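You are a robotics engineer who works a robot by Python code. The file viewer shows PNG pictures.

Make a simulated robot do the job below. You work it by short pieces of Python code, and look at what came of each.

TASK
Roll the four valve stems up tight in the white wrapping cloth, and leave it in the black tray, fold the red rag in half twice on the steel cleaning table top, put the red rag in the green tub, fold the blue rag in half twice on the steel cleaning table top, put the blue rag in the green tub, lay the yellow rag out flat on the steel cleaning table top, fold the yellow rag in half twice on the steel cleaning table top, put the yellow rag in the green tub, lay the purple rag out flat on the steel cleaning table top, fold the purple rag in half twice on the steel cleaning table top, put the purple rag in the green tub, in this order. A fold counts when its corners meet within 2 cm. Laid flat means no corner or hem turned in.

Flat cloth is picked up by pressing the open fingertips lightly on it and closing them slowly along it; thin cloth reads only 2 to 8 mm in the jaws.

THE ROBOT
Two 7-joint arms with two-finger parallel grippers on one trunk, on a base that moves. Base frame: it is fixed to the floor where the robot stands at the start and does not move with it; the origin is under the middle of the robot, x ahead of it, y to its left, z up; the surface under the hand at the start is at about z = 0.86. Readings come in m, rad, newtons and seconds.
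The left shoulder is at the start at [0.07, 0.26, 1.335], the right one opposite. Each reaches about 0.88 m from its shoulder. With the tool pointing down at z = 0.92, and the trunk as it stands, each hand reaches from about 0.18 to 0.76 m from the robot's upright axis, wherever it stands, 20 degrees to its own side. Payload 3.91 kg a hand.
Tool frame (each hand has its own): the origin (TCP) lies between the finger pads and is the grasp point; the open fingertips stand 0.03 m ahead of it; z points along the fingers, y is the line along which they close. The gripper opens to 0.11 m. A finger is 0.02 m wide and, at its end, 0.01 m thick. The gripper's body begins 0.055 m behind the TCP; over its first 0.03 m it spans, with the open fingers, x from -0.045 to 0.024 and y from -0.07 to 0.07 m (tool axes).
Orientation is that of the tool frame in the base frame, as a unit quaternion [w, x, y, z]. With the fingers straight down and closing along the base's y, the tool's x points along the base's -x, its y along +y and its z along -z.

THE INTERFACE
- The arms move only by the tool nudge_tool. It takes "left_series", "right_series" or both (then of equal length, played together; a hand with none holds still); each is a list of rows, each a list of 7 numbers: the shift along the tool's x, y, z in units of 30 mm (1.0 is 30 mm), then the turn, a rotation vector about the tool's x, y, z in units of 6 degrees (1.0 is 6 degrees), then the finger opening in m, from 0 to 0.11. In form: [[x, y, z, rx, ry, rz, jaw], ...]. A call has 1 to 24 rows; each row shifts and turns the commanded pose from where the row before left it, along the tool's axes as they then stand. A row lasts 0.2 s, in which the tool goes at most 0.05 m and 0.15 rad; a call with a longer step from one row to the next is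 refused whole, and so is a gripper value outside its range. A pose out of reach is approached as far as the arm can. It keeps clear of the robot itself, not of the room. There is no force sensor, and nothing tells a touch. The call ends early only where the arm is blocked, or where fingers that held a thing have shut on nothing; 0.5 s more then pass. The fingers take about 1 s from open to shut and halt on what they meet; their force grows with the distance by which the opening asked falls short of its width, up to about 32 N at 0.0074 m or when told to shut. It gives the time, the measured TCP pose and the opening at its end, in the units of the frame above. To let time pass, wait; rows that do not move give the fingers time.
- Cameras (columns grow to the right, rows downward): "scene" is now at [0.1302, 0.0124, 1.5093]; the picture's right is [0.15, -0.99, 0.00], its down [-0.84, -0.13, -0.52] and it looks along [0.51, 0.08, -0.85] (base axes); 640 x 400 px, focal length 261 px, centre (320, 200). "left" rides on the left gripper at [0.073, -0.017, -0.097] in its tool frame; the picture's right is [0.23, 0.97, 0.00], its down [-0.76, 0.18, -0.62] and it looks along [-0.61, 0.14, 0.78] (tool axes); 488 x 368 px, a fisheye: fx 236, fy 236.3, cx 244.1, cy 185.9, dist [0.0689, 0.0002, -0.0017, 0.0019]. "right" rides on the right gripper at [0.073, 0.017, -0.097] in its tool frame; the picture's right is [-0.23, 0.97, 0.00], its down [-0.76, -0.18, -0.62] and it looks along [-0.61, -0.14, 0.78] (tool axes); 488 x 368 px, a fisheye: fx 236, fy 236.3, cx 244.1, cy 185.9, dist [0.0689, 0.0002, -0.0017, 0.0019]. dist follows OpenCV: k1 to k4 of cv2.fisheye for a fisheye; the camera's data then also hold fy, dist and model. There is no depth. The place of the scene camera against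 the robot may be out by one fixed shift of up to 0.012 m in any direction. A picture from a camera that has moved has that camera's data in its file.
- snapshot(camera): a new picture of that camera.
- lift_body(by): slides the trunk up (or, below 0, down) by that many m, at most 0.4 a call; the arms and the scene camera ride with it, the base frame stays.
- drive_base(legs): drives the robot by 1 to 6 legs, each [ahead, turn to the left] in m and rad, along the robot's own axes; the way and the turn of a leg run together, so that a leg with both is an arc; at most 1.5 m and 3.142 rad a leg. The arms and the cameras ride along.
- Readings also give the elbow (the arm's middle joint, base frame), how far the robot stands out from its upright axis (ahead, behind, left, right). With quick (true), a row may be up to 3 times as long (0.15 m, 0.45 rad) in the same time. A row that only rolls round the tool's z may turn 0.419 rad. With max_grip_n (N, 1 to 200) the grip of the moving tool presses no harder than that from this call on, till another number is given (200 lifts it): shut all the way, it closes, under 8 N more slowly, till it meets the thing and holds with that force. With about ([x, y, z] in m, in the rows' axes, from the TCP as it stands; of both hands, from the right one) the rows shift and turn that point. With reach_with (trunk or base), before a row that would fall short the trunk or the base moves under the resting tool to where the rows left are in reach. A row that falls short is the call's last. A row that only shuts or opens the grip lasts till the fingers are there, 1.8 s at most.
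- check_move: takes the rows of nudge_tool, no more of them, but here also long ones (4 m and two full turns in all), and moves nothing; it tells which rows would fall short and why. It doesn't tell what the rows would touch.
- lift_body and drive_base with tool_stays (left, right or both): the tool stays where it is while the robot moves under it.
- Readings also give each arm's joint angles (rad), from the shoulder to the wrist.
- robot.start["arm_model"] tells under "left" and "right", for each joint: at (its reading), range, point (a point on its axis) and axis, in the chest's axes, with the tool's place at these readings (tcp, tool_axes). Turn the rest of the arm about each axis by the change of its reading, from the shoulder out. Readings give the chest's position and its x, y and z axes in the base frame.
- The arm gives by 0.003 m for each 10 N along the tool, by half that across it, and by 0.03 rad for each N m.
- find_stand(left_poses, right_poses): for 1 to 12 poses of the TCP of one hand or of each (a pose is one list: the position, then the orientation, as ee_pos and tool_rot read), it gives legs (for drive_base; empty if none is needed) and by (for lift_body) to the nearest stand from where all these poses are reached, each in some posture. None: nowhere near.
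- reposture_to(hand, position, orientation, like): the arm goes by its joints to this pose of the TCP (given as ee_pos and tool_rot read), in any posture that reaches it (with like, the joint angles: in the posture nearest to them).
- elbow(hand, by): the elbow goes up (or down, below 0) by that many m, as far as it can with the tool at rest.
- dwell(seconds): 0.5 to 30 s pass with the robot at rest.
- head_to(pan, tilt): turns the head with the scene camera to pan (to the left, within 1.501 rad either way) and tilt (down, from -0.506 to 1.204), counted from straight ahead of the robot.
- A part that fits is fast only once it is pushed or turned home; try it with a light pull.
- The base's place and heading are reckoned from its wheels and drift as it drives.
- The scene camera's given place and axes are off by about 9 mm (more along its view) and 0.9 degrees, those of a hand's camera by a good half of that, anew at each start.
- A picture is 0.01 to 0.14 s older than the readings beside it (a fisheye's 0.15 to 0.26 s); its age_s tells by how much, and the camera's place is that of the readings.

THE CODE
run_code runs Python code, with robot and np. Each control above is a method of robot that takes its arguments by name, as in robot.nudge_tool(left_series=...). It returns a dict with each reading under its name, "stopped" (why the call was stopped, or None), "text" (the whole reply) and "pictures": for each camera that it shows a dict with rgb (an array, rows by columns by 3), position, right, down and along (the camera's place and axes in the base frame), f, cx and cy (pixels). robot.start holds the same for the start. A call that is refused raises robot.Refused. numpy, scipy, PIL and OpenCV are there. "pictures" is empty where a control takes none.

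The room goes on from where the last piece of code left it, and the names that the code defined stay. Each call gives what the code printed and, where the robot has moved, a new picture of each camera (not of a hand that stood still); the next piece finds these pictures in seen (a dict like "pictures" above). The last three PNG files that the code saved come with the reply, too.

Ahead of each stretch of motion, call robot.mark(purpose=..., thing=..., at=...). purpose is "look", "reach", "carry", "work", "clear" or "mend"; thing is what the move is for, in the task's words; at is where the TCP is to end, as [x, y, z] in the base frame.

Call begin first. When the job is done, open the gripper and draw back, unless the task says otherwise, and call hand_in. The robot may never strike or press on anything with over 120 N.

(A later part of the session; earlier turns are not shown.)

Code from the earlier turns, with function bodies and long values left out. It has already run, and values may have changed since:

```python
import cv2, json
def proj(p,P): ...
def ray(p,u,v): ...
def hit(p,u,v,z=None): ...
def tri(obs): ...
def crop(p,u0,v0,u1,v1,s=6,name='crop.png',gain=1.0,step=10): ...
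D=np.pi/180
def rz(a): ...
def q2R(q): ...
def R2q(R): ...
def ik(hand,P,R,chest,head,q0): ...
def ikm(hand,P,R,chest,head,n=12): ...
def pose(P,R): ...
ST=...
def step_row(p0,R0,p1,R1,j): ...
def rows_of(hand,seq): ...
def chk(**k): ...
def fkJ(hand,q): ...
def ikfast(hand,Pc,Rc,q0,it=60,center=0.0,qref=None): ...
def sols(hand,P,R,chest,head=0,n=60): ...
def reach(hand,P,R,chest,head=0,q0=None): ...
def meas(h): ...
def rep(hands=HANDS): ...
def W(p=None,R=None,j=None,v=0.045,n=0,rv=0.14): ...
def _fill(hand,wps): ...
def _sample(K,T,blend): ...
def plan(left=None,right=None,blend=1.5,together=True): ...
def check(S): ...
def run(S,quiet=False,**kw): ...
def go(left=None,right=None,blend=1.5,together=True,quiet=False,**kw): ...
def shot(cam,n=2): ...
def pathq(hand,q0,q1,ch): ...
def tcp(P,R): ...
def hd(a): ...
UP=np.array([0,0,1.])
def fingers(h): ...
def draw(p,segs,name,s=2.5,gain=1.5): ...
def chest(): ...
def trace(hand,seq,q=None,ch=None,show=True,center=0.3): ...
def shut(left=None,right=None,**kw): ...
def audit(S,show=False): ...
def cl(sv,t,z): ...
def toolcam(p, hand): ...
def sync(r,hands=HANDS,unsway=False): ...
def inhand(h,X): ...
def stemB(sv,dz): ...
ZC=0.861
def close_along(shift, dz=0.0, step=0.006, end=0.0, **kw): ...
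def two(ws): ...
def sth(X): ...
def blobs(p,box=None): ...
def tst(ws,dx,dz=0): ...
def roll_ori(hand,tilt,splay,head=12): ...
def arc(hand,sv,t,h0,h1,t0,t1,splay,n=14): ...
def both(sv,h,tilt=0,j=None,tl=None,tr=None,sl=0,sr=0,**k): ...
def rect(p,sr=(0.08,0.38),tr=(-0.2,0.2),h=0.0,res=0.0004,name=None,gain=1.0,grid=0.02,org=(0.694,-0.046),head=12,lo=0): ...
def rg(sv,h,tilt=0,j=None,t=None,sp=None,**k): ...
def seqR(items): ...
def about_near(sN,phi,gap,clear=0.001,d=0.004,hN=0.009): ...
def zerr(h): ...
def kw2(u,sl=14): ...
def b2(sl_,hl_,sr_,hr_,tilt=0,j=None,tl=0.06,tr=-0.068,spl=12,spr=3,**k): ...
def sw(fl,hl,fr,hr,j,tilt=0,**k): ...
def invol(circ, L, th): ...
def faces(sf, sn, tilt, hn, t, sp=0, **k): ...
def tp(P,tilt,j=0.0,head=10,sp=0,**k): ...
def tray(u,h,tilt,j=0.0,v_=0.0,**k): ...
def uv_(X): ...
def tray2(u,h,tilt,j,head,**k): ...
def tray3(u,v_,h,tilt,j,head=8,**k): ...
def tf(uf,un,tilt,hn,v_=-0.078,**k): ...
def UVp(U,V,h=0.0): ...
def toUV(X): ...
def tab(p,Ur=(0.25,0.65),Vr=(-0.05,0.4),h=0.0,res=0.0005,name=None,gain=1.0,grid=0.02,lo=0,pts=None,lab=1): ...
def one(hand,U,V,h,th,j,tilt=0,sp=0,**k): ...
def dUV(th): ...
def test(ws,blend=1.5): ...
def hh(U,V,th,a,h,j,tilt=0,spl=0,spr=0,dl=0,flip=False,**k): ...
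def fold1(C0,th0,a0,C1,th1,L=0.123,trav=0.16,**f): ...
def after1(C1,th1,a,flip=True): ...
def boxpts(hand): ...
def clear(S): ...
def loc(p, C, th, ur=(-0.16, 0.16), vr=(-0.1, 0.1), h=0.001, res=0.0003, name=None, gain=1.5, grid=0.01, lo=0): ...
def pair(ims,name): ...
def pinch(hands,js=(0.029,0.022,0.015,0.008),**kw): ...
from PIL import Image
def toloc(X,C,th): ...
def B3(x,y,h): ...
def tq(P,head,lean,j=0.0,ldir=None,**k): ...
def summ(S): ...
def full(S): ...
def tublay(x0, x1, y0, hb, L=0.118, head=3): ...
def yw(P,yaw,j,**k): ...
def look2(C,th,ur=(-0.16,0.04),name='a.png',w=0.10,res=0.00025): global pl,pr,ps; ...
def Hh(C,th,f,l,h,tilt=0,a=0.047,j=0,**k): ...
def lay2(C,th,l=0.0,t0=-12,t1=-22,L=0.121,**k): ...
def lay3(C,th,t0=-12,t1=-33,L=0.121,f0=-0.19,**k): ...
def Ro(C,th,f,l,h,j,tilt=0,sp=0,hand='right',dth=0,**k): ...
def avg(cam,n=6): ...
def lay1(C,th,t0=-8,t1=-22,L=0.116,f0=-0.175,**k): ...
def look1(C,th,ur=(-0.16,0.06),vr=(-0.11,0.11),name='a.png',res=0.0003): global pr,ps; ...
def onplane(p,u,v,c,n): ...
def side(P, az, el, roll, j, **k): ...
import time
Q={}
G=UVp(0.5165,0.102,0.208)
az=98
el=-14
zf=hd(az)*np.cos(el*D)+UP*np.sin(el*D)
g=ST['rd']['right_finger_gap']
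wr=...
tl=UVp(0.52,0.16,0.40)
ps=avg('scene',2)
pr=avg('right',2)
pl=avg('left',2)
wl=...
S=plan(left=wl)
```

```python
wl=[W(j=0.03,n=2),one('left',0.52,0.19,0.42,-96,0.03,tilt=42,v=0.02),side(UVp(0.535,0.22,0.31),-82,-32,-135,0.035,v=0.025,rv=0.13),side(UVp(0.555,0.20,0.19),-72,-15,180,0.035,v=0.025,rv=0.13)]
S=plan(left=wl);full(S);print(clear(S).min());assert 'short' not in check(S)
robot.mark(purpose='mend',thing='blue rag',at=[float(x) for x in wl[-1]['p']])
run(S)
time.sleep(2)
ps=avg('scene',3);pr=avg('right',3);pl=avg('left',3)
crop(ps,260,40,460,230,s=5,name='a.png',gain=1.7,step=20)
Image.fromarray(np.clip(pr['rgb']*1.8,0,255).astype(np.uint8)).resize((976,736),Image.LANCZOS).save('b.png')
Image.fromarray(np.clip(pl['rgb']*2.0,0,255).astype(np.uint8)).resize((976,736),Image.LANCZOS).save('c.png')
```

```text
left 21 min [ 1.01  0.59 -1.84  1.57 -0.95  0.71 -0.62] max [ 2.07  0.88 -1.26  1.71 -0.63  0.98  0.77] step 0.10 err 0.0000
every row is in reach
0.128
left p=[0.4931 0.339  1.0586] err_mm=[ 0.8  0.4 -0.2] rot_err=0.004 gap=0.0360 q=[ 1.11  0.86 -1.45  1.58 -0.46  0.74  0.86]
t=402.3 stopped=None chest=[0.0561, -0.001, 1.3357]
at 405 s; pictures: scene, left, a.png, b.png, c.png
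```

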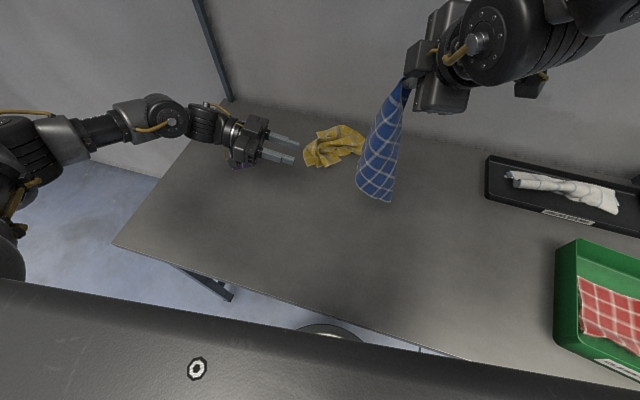

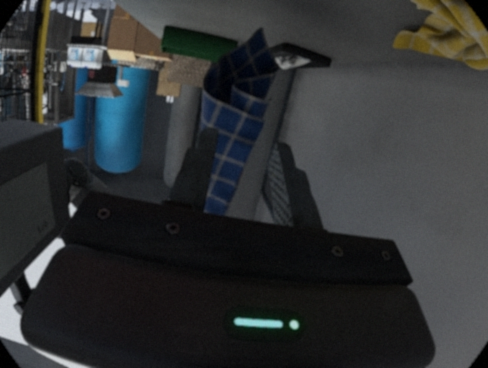

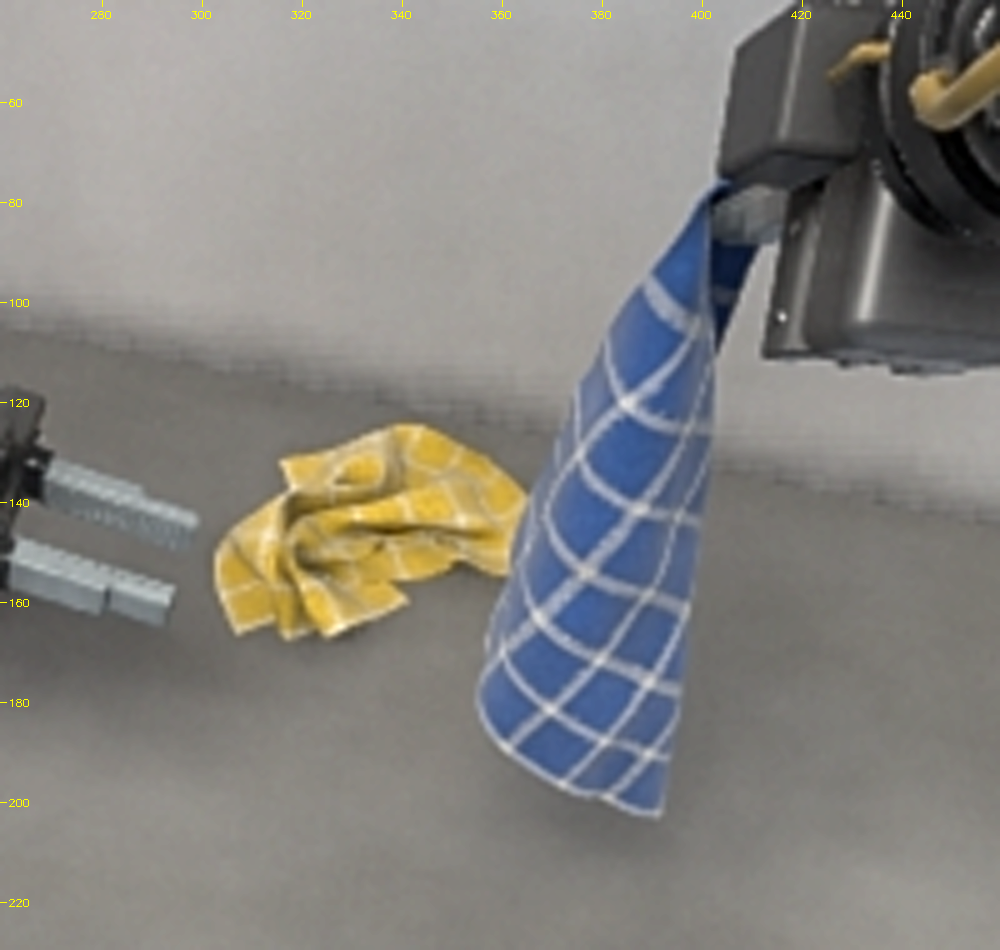

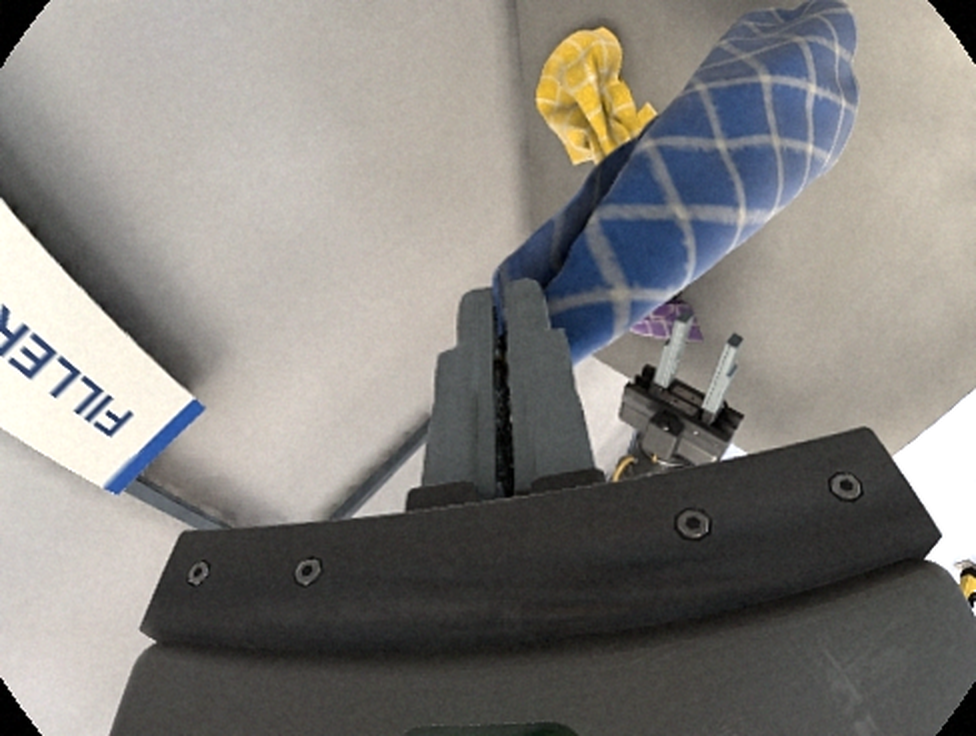

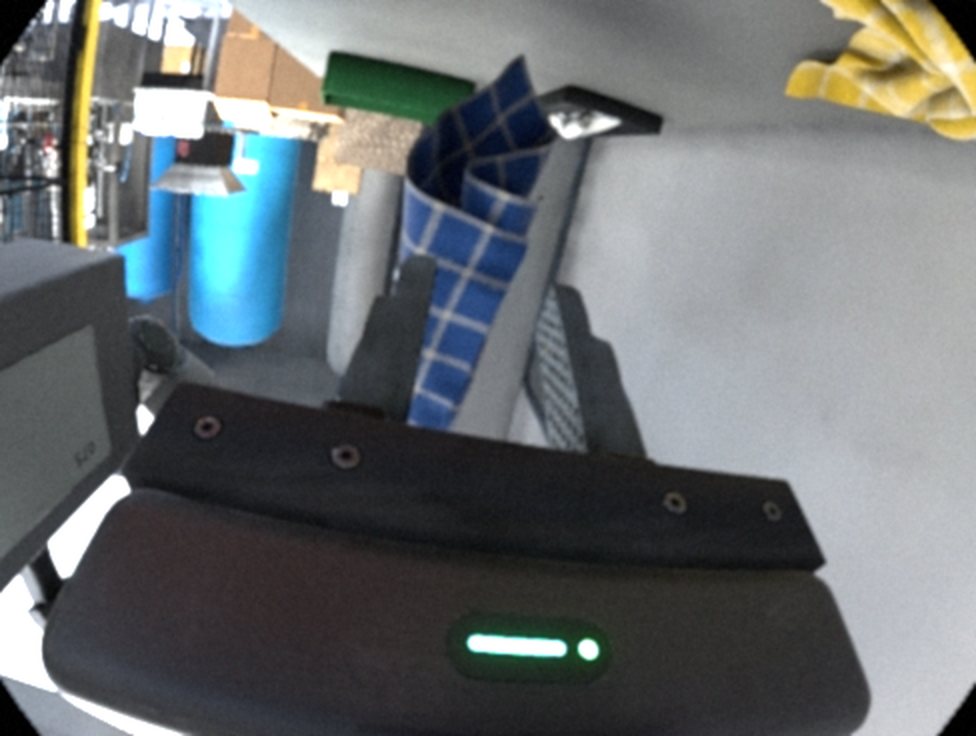

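```python
crop(ps,345,120,415,210,s=11,name='a.png',gain=2.0,step=10)
crop(pr,290,0,440,130,s=8,name='b.png',gain=2.3,step=10)
crop(pl,185,15,295,175,s=7,name='c.png',gain=3.0,step=10)
for hh_ in (0.12,0.14,0.16,0.18,0.2):
    X=hit(ps,392,202,ZC+hh_);print(hh_,np.round(toUV(X),4),np.round(proj(pl,X)),np.round(proj(pr,X)),np.linalg.norm(X-UVp(0.58,0,0.4)).round(3))
```

```text
0.12 [ 0.5376 -0.043   0.12  ] [219.  61.] [432.   6.] 0.286
0.14 [ 0.5241 -0.0406  0.14  ] [208.  72.] [440.  15.] 0.269
0.16 [ 0.5107 -0.0382  0.16  ] [197.  83.] [450.  25.] 0.253
0.18 [ 0.4972 -0.0358  0.18  ] [186.  94.] [460.  37.] 0.238
0.2 [ 0.4838 -0.0334  0.2   ] [175. 105.] [471.  51.] 0.224
at 405 s; pictures: a.png, b.png, c.png
```

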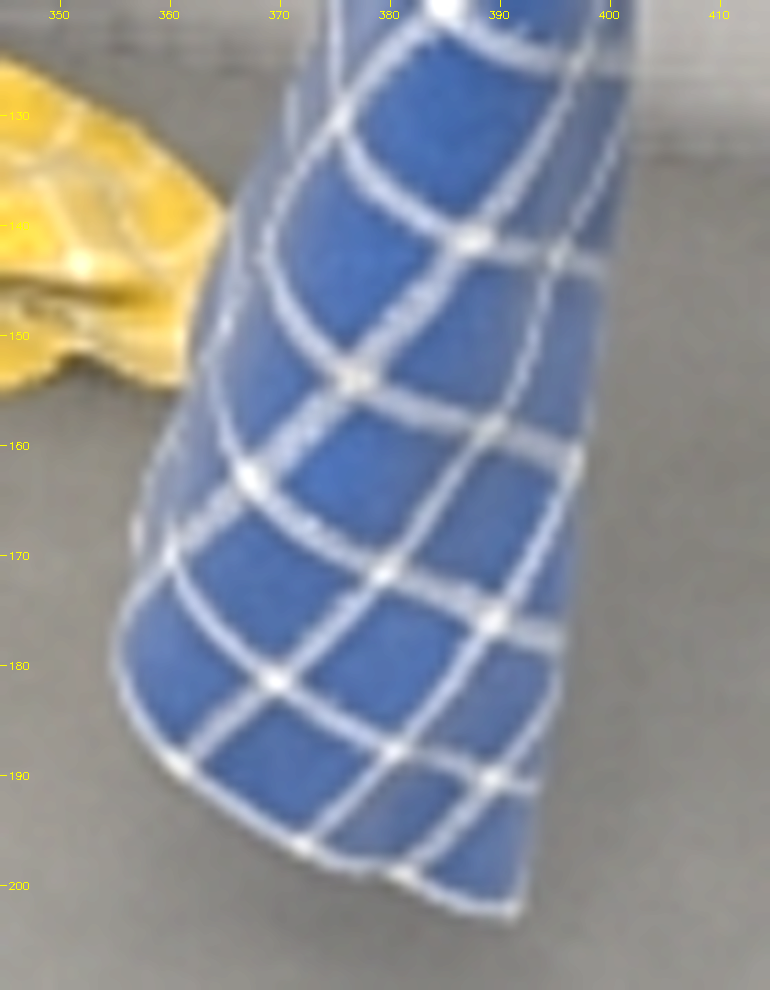

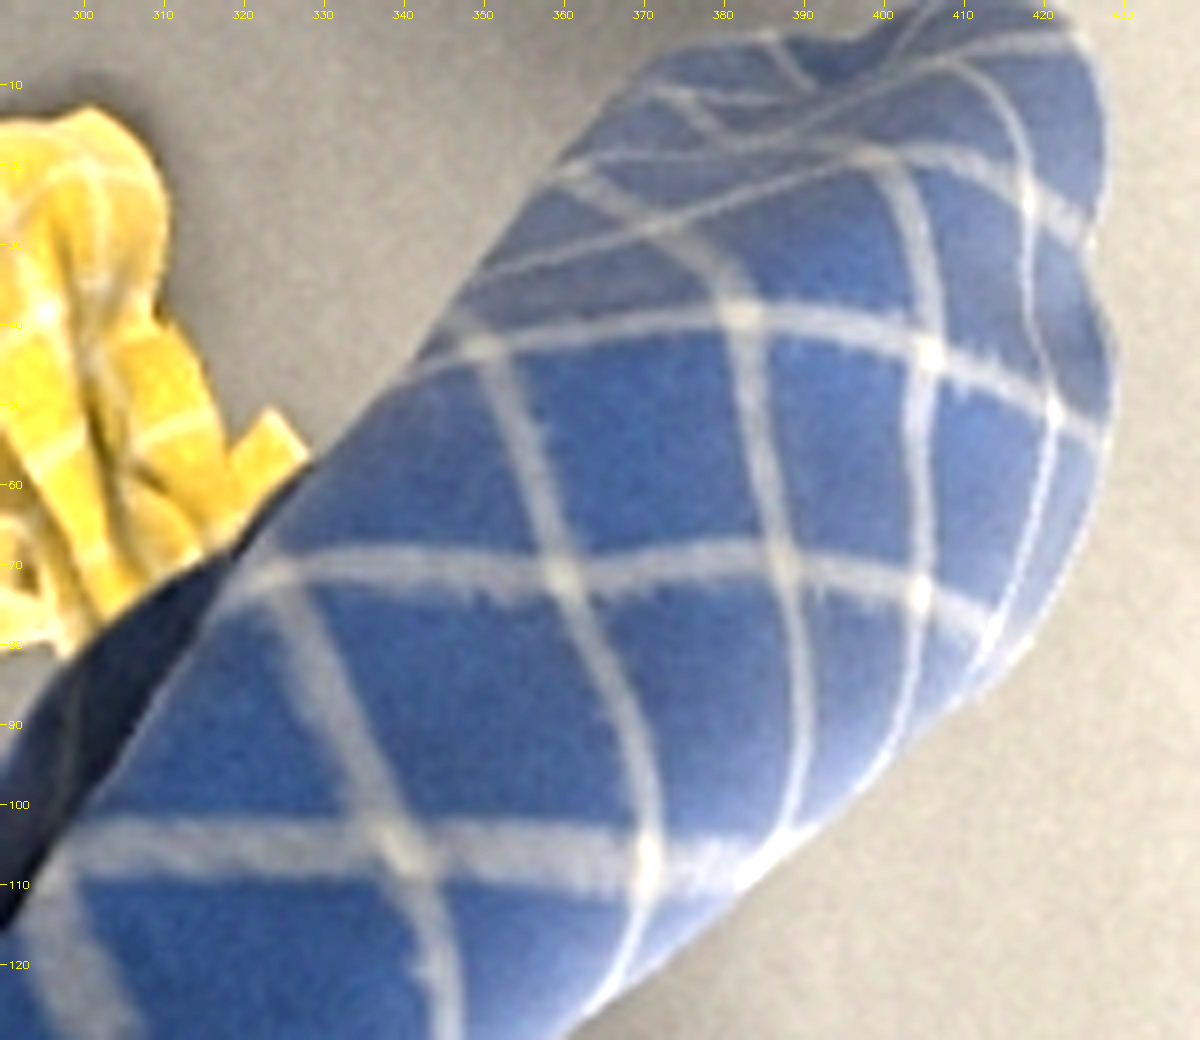

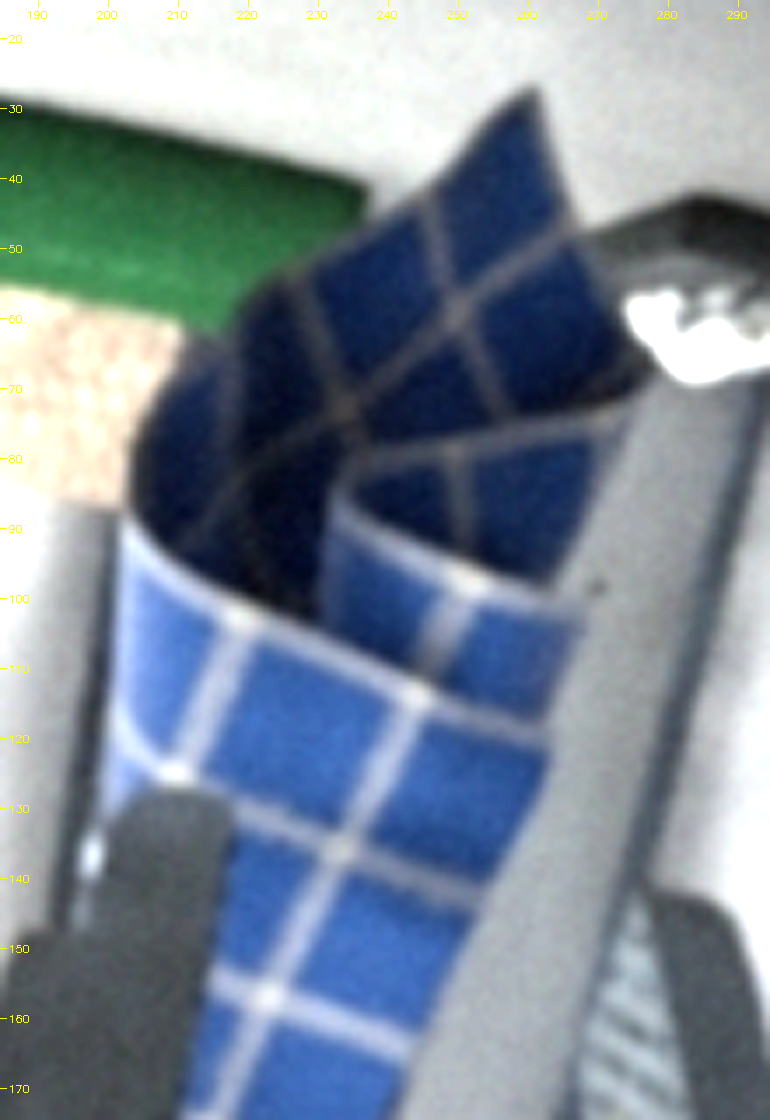

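```python
def pnp(p,obj,px):
    obj=np.array([(a,b,0) for a,b in obj],float);rays=np.array([ray(p,u,v) for u,v in px]);Rc=np.stack([p['right'],p['down'],p['along']]);rc=rays@Rc.T;nrm=rc[:,:2]/rc[:,2:]
    n,rv,tv,er=cv2.solvePnPGeneric(obj,nrm.reshape(-1,1,2),np.eye(3),None,flags=cv2.SOLVEPNP_IPPE)
    return [(Rc.T@t.ravel()+p['position'],Rc.T@cv2.Rodrigues(r)[0],float(np.ravel(e)[0])) for r,t,e in zip(rv,tv,er)]
s=0.03375
for X,Rm,e in pnp(pl,[(0,0.0025),(0.031,0.0025),(0.031+s,0.0025),(0,0.0025+s),(0.031,0.0025+s),(0.031+s,0.0025+s),(0.031,0.0025+2*s),(0,0.0025+2*s)],[(263,120.5),(244,113),(219,102.5),(254,143),(233.5,136),(209.5,125),(223,157),(243,164)]):
    print(np.round(toUV(X),3),'along rim',np.round(toUV(Rm[:,0])+[0,0,ZC],2),'up',np.round(toUV(Rm[:,1])+[0,0,ZC],2),e)
wr=[one('right',0.56,0.02,0.40,65,0,tilt=44,sp=6,v=0.02,rv=0.11),one('right',0.555,0.035,0.41,108,0,tilt=42,sp=0,v=0.02,rv=0.11)]
S=plan(right=wr);full(S);print(clear(S).min())
```

```text
[0.61  0.038 0.188] along rim [-0.98  0.04 -0.2 ] up [-0.2  -0.07  0.98] 0.0026861488769636573
[0.609 0.038 0.187] along rim [-0.9  -0.42 -0.11] up [-0.27  0.36  0.89] 0.004810053526995617
right 15 min [ 1.92  0.27 -1.92  1.9  -1.1  -0.36  0.09] max [ 2.33  0.62 -1.54  2.31 -0.88  0.4   1.91] step 0.16 err 0.0000
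every row is in reach
0.259
at 407 s; pictures: scene
```

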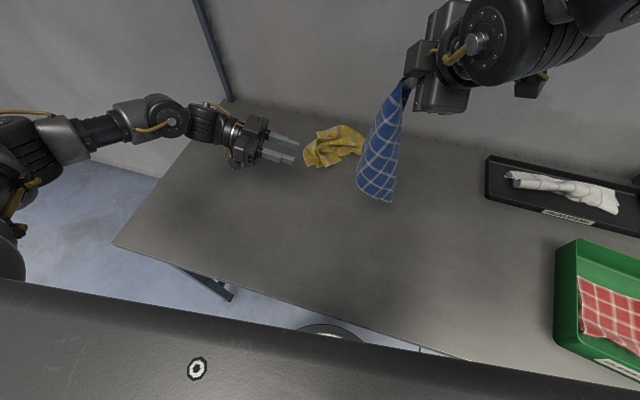

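```python
robot.mark(purpose='mend',thing='blue rag',at=[float(x) for x in wr[-1]['p']])
run(S);time.sleep(2)
ps=avg('scene',3);pr=avg('right',3);pl=avg('left',3)
crop(ps,300,70,420,220,s=7,name='a.png',gain=1.9,step=10)
crop(pl,150,0,310,220,s=5,name='b.png',gain=2.8,step=20)
Image.fromarray(np.clip(pr['rgb']*1.8,0,255).astype(np.uint8)).resize((976,736),Image.LANCZOS).save('c.png')
```

```text
right p=[0.541  0.1325 1.2925] err_mm=[-0.8  2.  -0.8] rot_err=0.006 gap=0.0020 q=[ 2.03  0.57 -1.73  1.91 -0.73  0.43  0.13]
t=410.3 stopped=None chest=[0.0562, -0.0007, 1.3351]
at 411 s; pictures: scene, right, a.png, b.png, c.png
```

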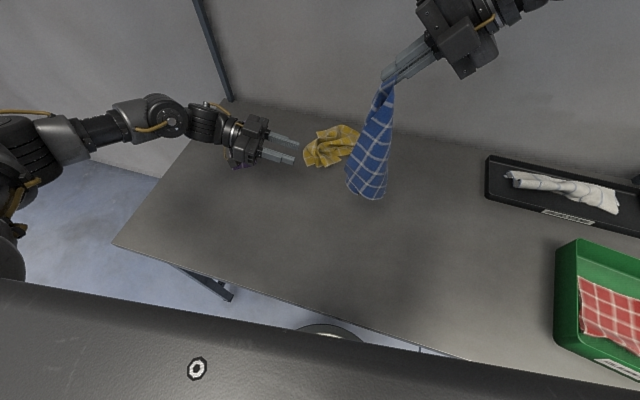

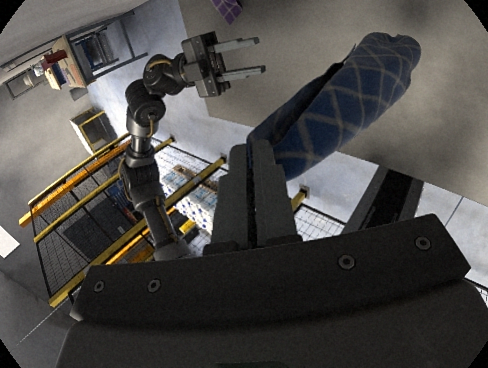

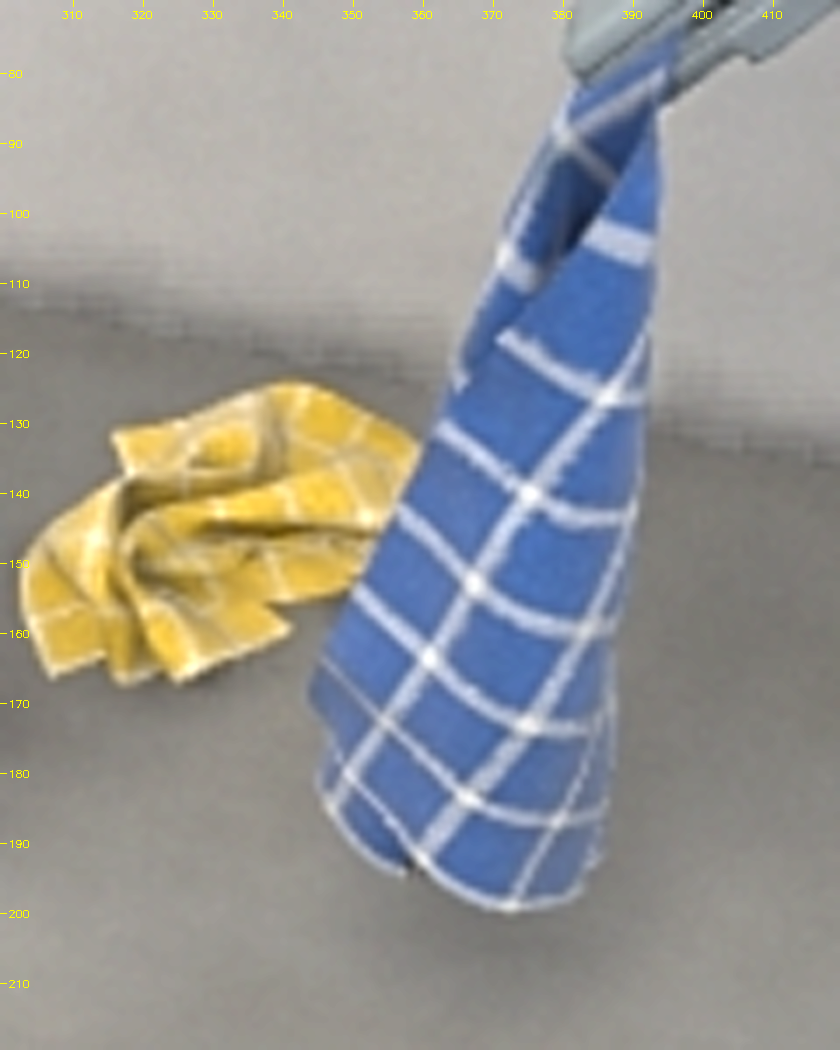

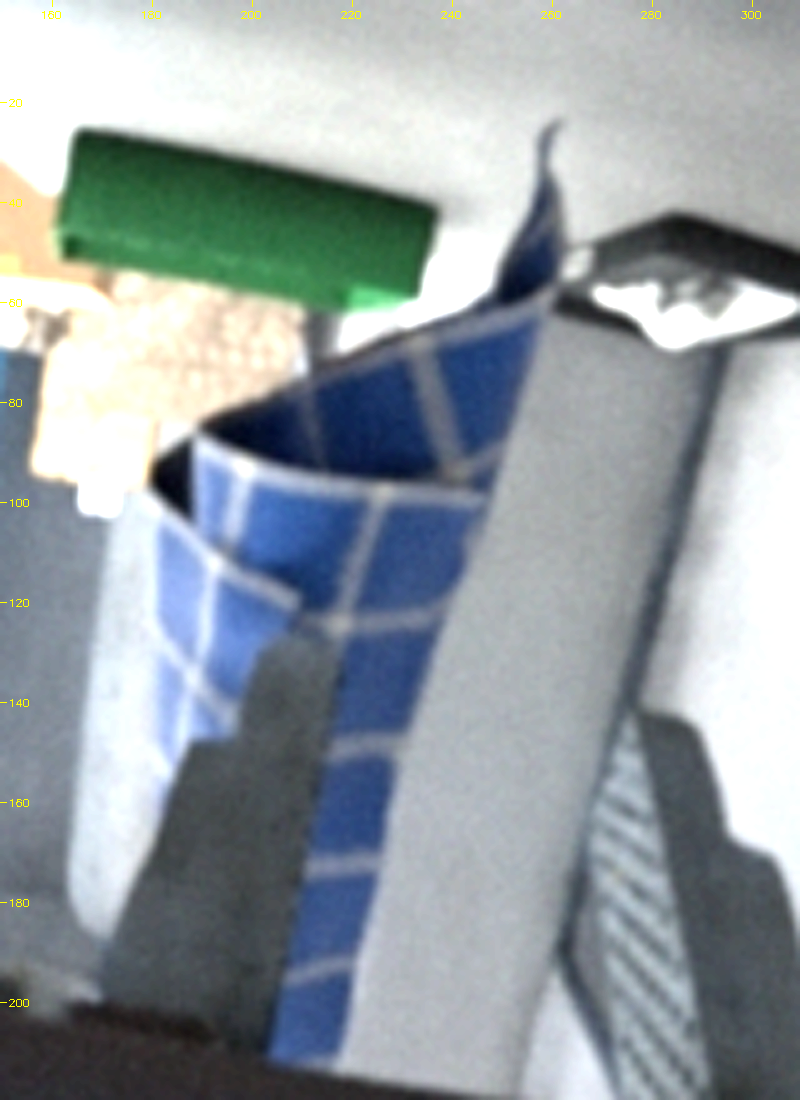

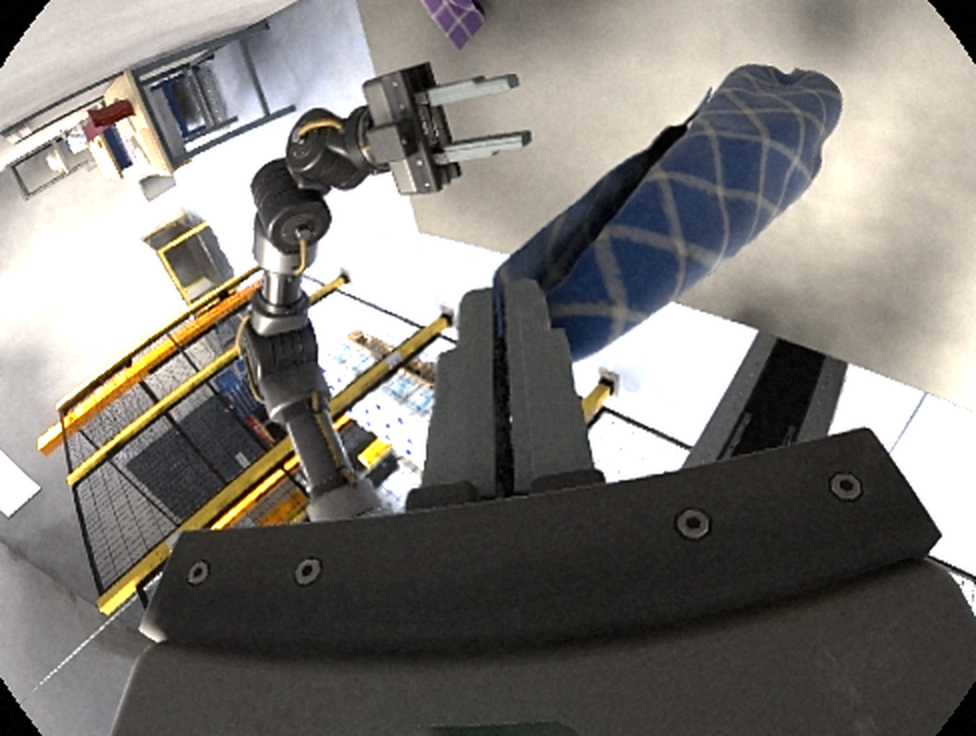

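```python
Q={}
for k,obs in {'o_rim1':[(ps,349.3,180.5),(pl,193,112)],'o_x11':[(ps,354.7,172.5),(pl,188,136)],'o_rim2':[(ps,360,192),(pl,181,100)],'o_e1':[(ps,345.3,163.5),(pl,199,146)],'i_rim2':[(ps,347,184.5),(pl,198,93)]}.items():
    X,e=tri(obs);Q[k]=X;print(k,np.round(toUV(X),4),e,np.round(proj(pr,X)))
def onsphere(p,u,v,c,r):
    d=ray(p,u,v);o=p['position']-c;b=o@d;q=b*b-(o@o-r*r)
    return [p['position']+d*(-b+sg*np.sqrt(max(q,0))) for sg in(-1,1)]
for X in onsphere(pl,209,120,Q['o_rim1'],0.031): print('outer corner',np.round(toUV(X),4),np.round(proj(ps,X),1),np.round(proj(pr,X)))
for X in onsphere(pl,226,97,Q['i_rim2'],0.0337):
    print('inner rim1',np.round(toUV(X),4),np.round(proj(ps,X),1),np.round(proj(pr,X)))
    for Y in onsphere(pl,247,99,X,0.031): print('   inner corner',np.round(toUV(Y),4),np.round(proj(ps,Y),1),np.round(proj(pr,Y)))
crop(pr,300,20,420,110,s=9,name='a.png',gain=2.5,step=10)
crop(ps,335,150,375,205,s=16,name='b.png',gain=2.0,step=5)
```

```text
o_rim1 [0.5157 0.0628 0.1923] [np.float64(0.0004), np.float64(0.0004)] [344.  89.]
o_x11 [0.5145 0.0541 0.2244] [np.float64(0.0002), np.float64(0.0002)] [341. 100.]
o_rim2 [0.498  0.0341 0.184 ] [np.float64(0.0005), np.float64(0.0005)] [365. 104.]
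o_e1 [0.5293 0.0782 0.228 ] [np.float64(0.0002), np.float64(0.0002)] [322.  86.]
i_rim2 [0.5186 0.067  0.1698] [np.float64(0.0006), np.float64(0.0006)] [347.  82.]
outer corner [0.5352 0.0868 0.1948] [341.1 170.2] [327.  73.]
outer corner [0.5372 0.0425 0.202 ] [361.3 172.3] [357.  79.]
inner rim1 [0.549  0.0815 0.1672] [344.1 173.7] [338.  59.]
   inner corner [0.5677 0.106  0.1636] [336.  166.2] [323.  44.]
   inner corner [0.5752 0.0649 0.1654] [353.6 167.4] [351.  41.]
inner rim1 [0.5512 0.0582 0.1685] [354.1 175. ] [354.  60.]
   inner corner [0.5723 0.0807 0.1647] [346.9 166.9] [340.  42.]
   inner corner [0.5789 0.0444 0.1663] [362.5 168. ] [366.  40.]
at 411 s; pictures: a.png, b.png
```

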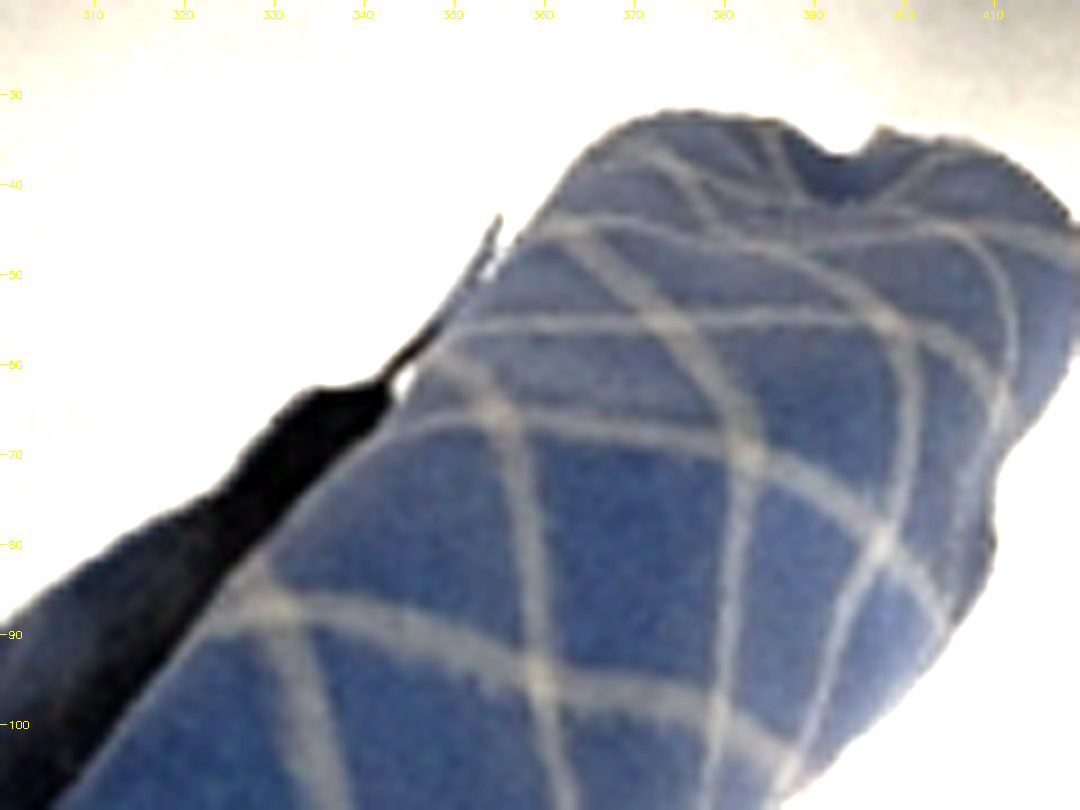

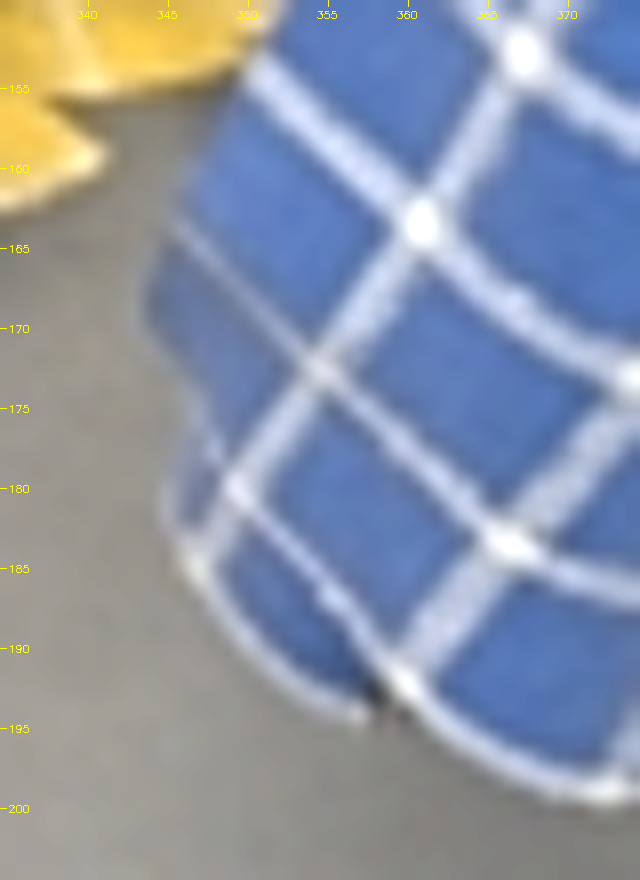

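```python
wr=[one('right',0.53,0.05,0.41,146,0,tilt=41,sp=0,v=0.015,rv=0.1)]
wl=[side(UVp(0.487,0.16,0.205),-80,-8,180,0.03,v=0.02)]
S=plan(left=wl,right=wr);full(S);print(clear(S).min());assert 'short' not in check(S)
robot.mark(purpose='mend',thing='blue rag',at=[float(x) for x in wl[-1]['p']])
run(S);time.sleep(2)
ps=avg('scene',3);pr=avg('right',3);pl=avg('left',3)
crop(ps,310,150,400,235,s=11,name='a.png',gain=1.9,step=10)
crop(pl,170,20,310,200,s=6,name='b.png',gain=2.8,step=10)
crop(pr,290,10,430,130,s=7,name='c.png',gain=2.3,step=10)
```

```text
left 9 min [ 0.9   0.85 -1.35  1.58 -0.62  0.72  0.76] max [ 1.05  0.85 -1.2   1.73 -0.55  0.75  0.81] step 0.06 err 0.0000
right 9 min [ 1.94  0.35 -1.8   1.56 -0.87  0.43 -0.57] max [ 2.03  0.57 -1.59  1.89 -0.84  0.96  0.07] step 0.09 err 0.0000
every row is in reach
0.214
left p=[0.4391 0.2882 1.0696] err_mm=[ 1.2  1.2 -0.6] rot_err=0.003 gap=0.0299 q=[ 1.02  0.88 -1.42  1.74 -0.42  0.78  0.83]
right p=[0.5235 0.1498 1.2933] err_mm=[-0.8  1.7 -0.3] rot_err=0.007 gap=0.0020 q=[ 2.06  0.35 -1.87  1.58 -0.75  0.98 -0.51]
t=413.4 stopped=None chest=[0.0561, -0.0006, 1.3351]
at 415 s; pictures: scene, right, left, a.png, b.png, c.png
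```

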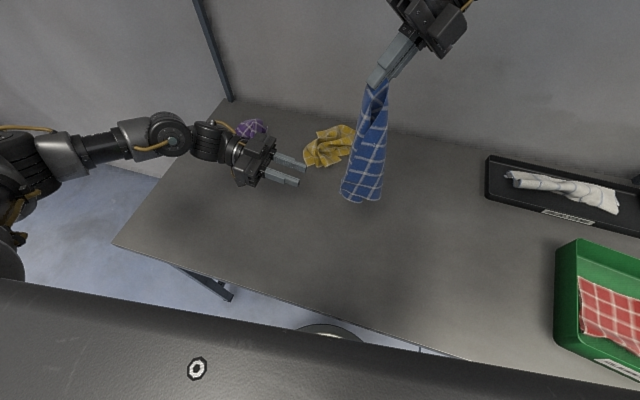

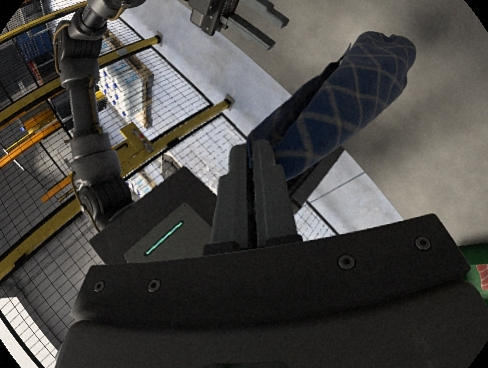

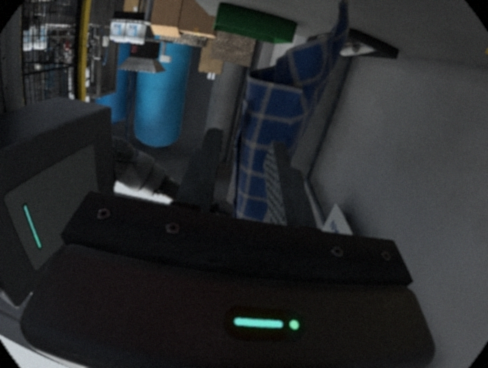

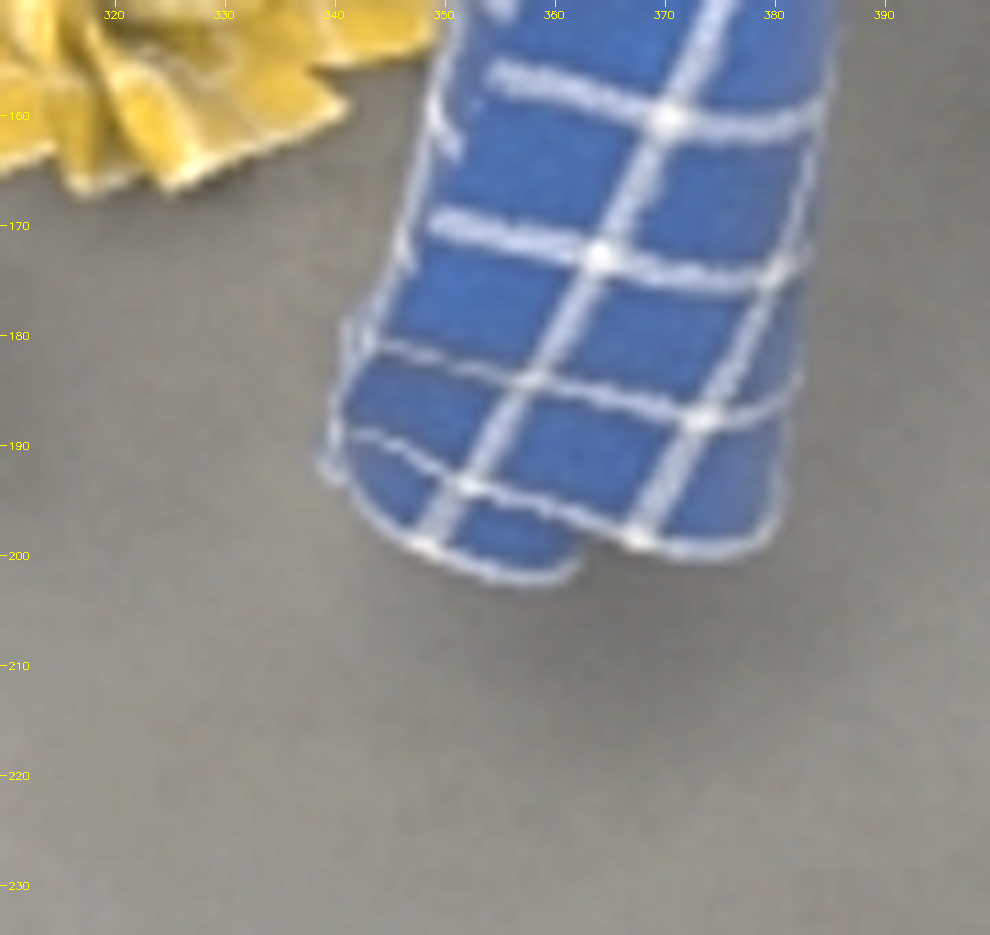

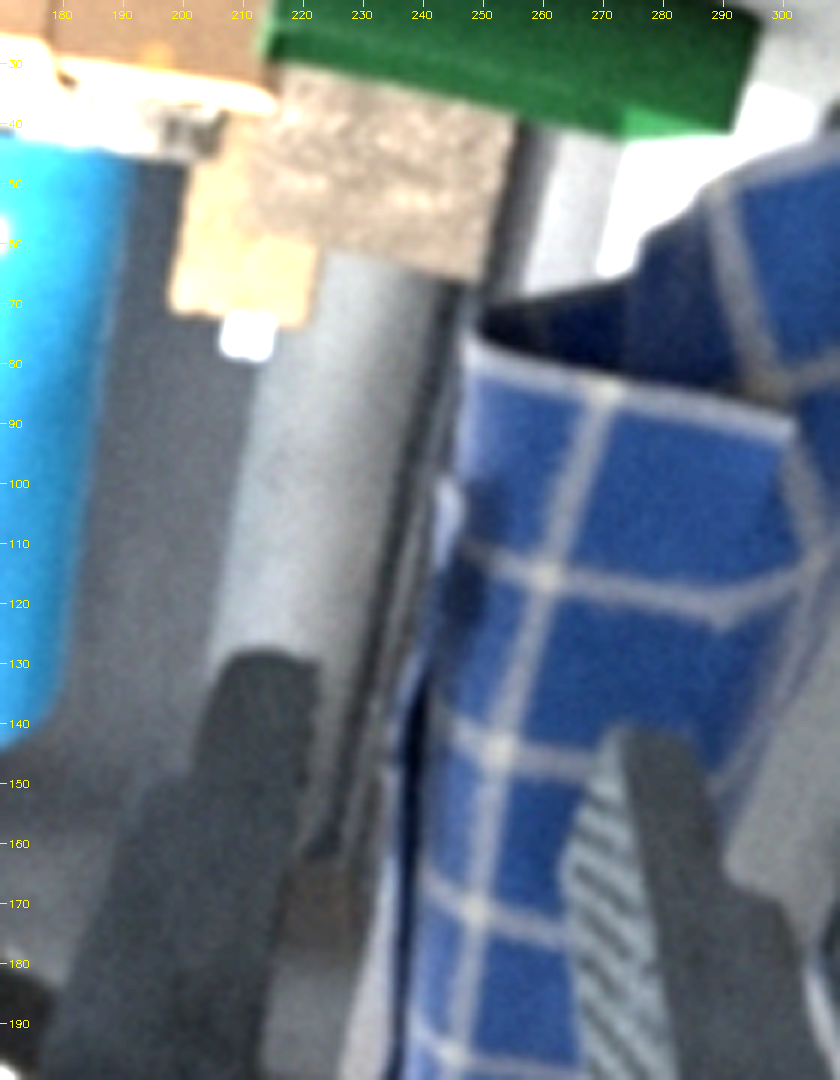

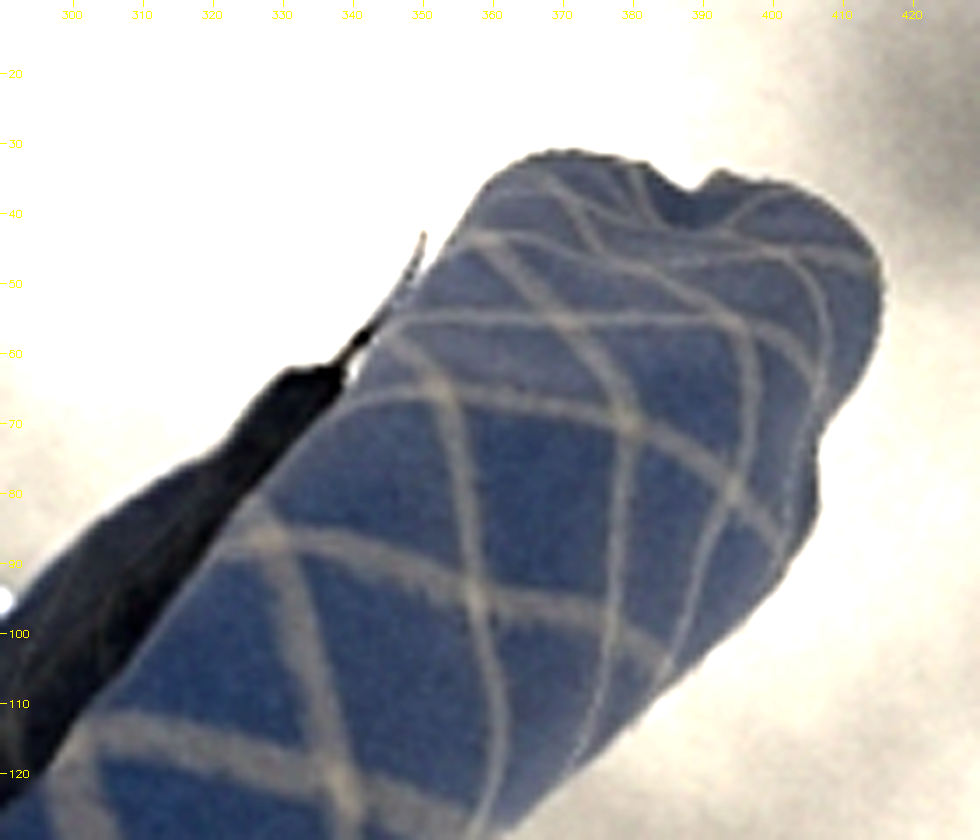

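```python
wr=[side(UVp(0.53,0.03,0.42),128,-48,0,0,v=0.015,rv=0.11)]
S=plan(right=wr);full(S);print(clear(S).min());assert 'short' not in check(S)
robot.mark(purpose='mend',thing='blue rag',at=[float(x) for x in wr[-1]['p']])
run(S);time.sleep(2)
ps=avg('scene',3);pr=avg('right',3);pl=avg('left',3)
crop(ps,300,70,420,230,s=7,name='a.png',gain=1.9,step=10)
crop(pl,170,0,380,210,s=5,name='b.png',gain=2.8,step=20)
Image.fromarray(np.clip(pr['rgb']*1.8,0,255).astype(np.uint8)).resize((976,736),Image.LANCZOS).save('c.png')
```

```text
right 14 min [ 1.99  0.35 -1.81  1.57 -0.87  0.71 -1.79] max [ 2.04  0.53 -1.66  1.79 -0.84  0.96 -0.59] step 0.10 err 0.0000
every row is in reach
0.214
right p=[0.524  0.1251 1.3029] err_mm=[-0.5  1.4 -0.4] rot_err=0.005 gap=0.0020 q=[ 2.21  0.48 -2.06  1.82 -0.41  0.76 -1.63]
t=418.2 stopped=None chest=[0.0563, -0.0011, 1.3359]
at 421 s; pictures: scene, right, a.png, b.png, c.png
```

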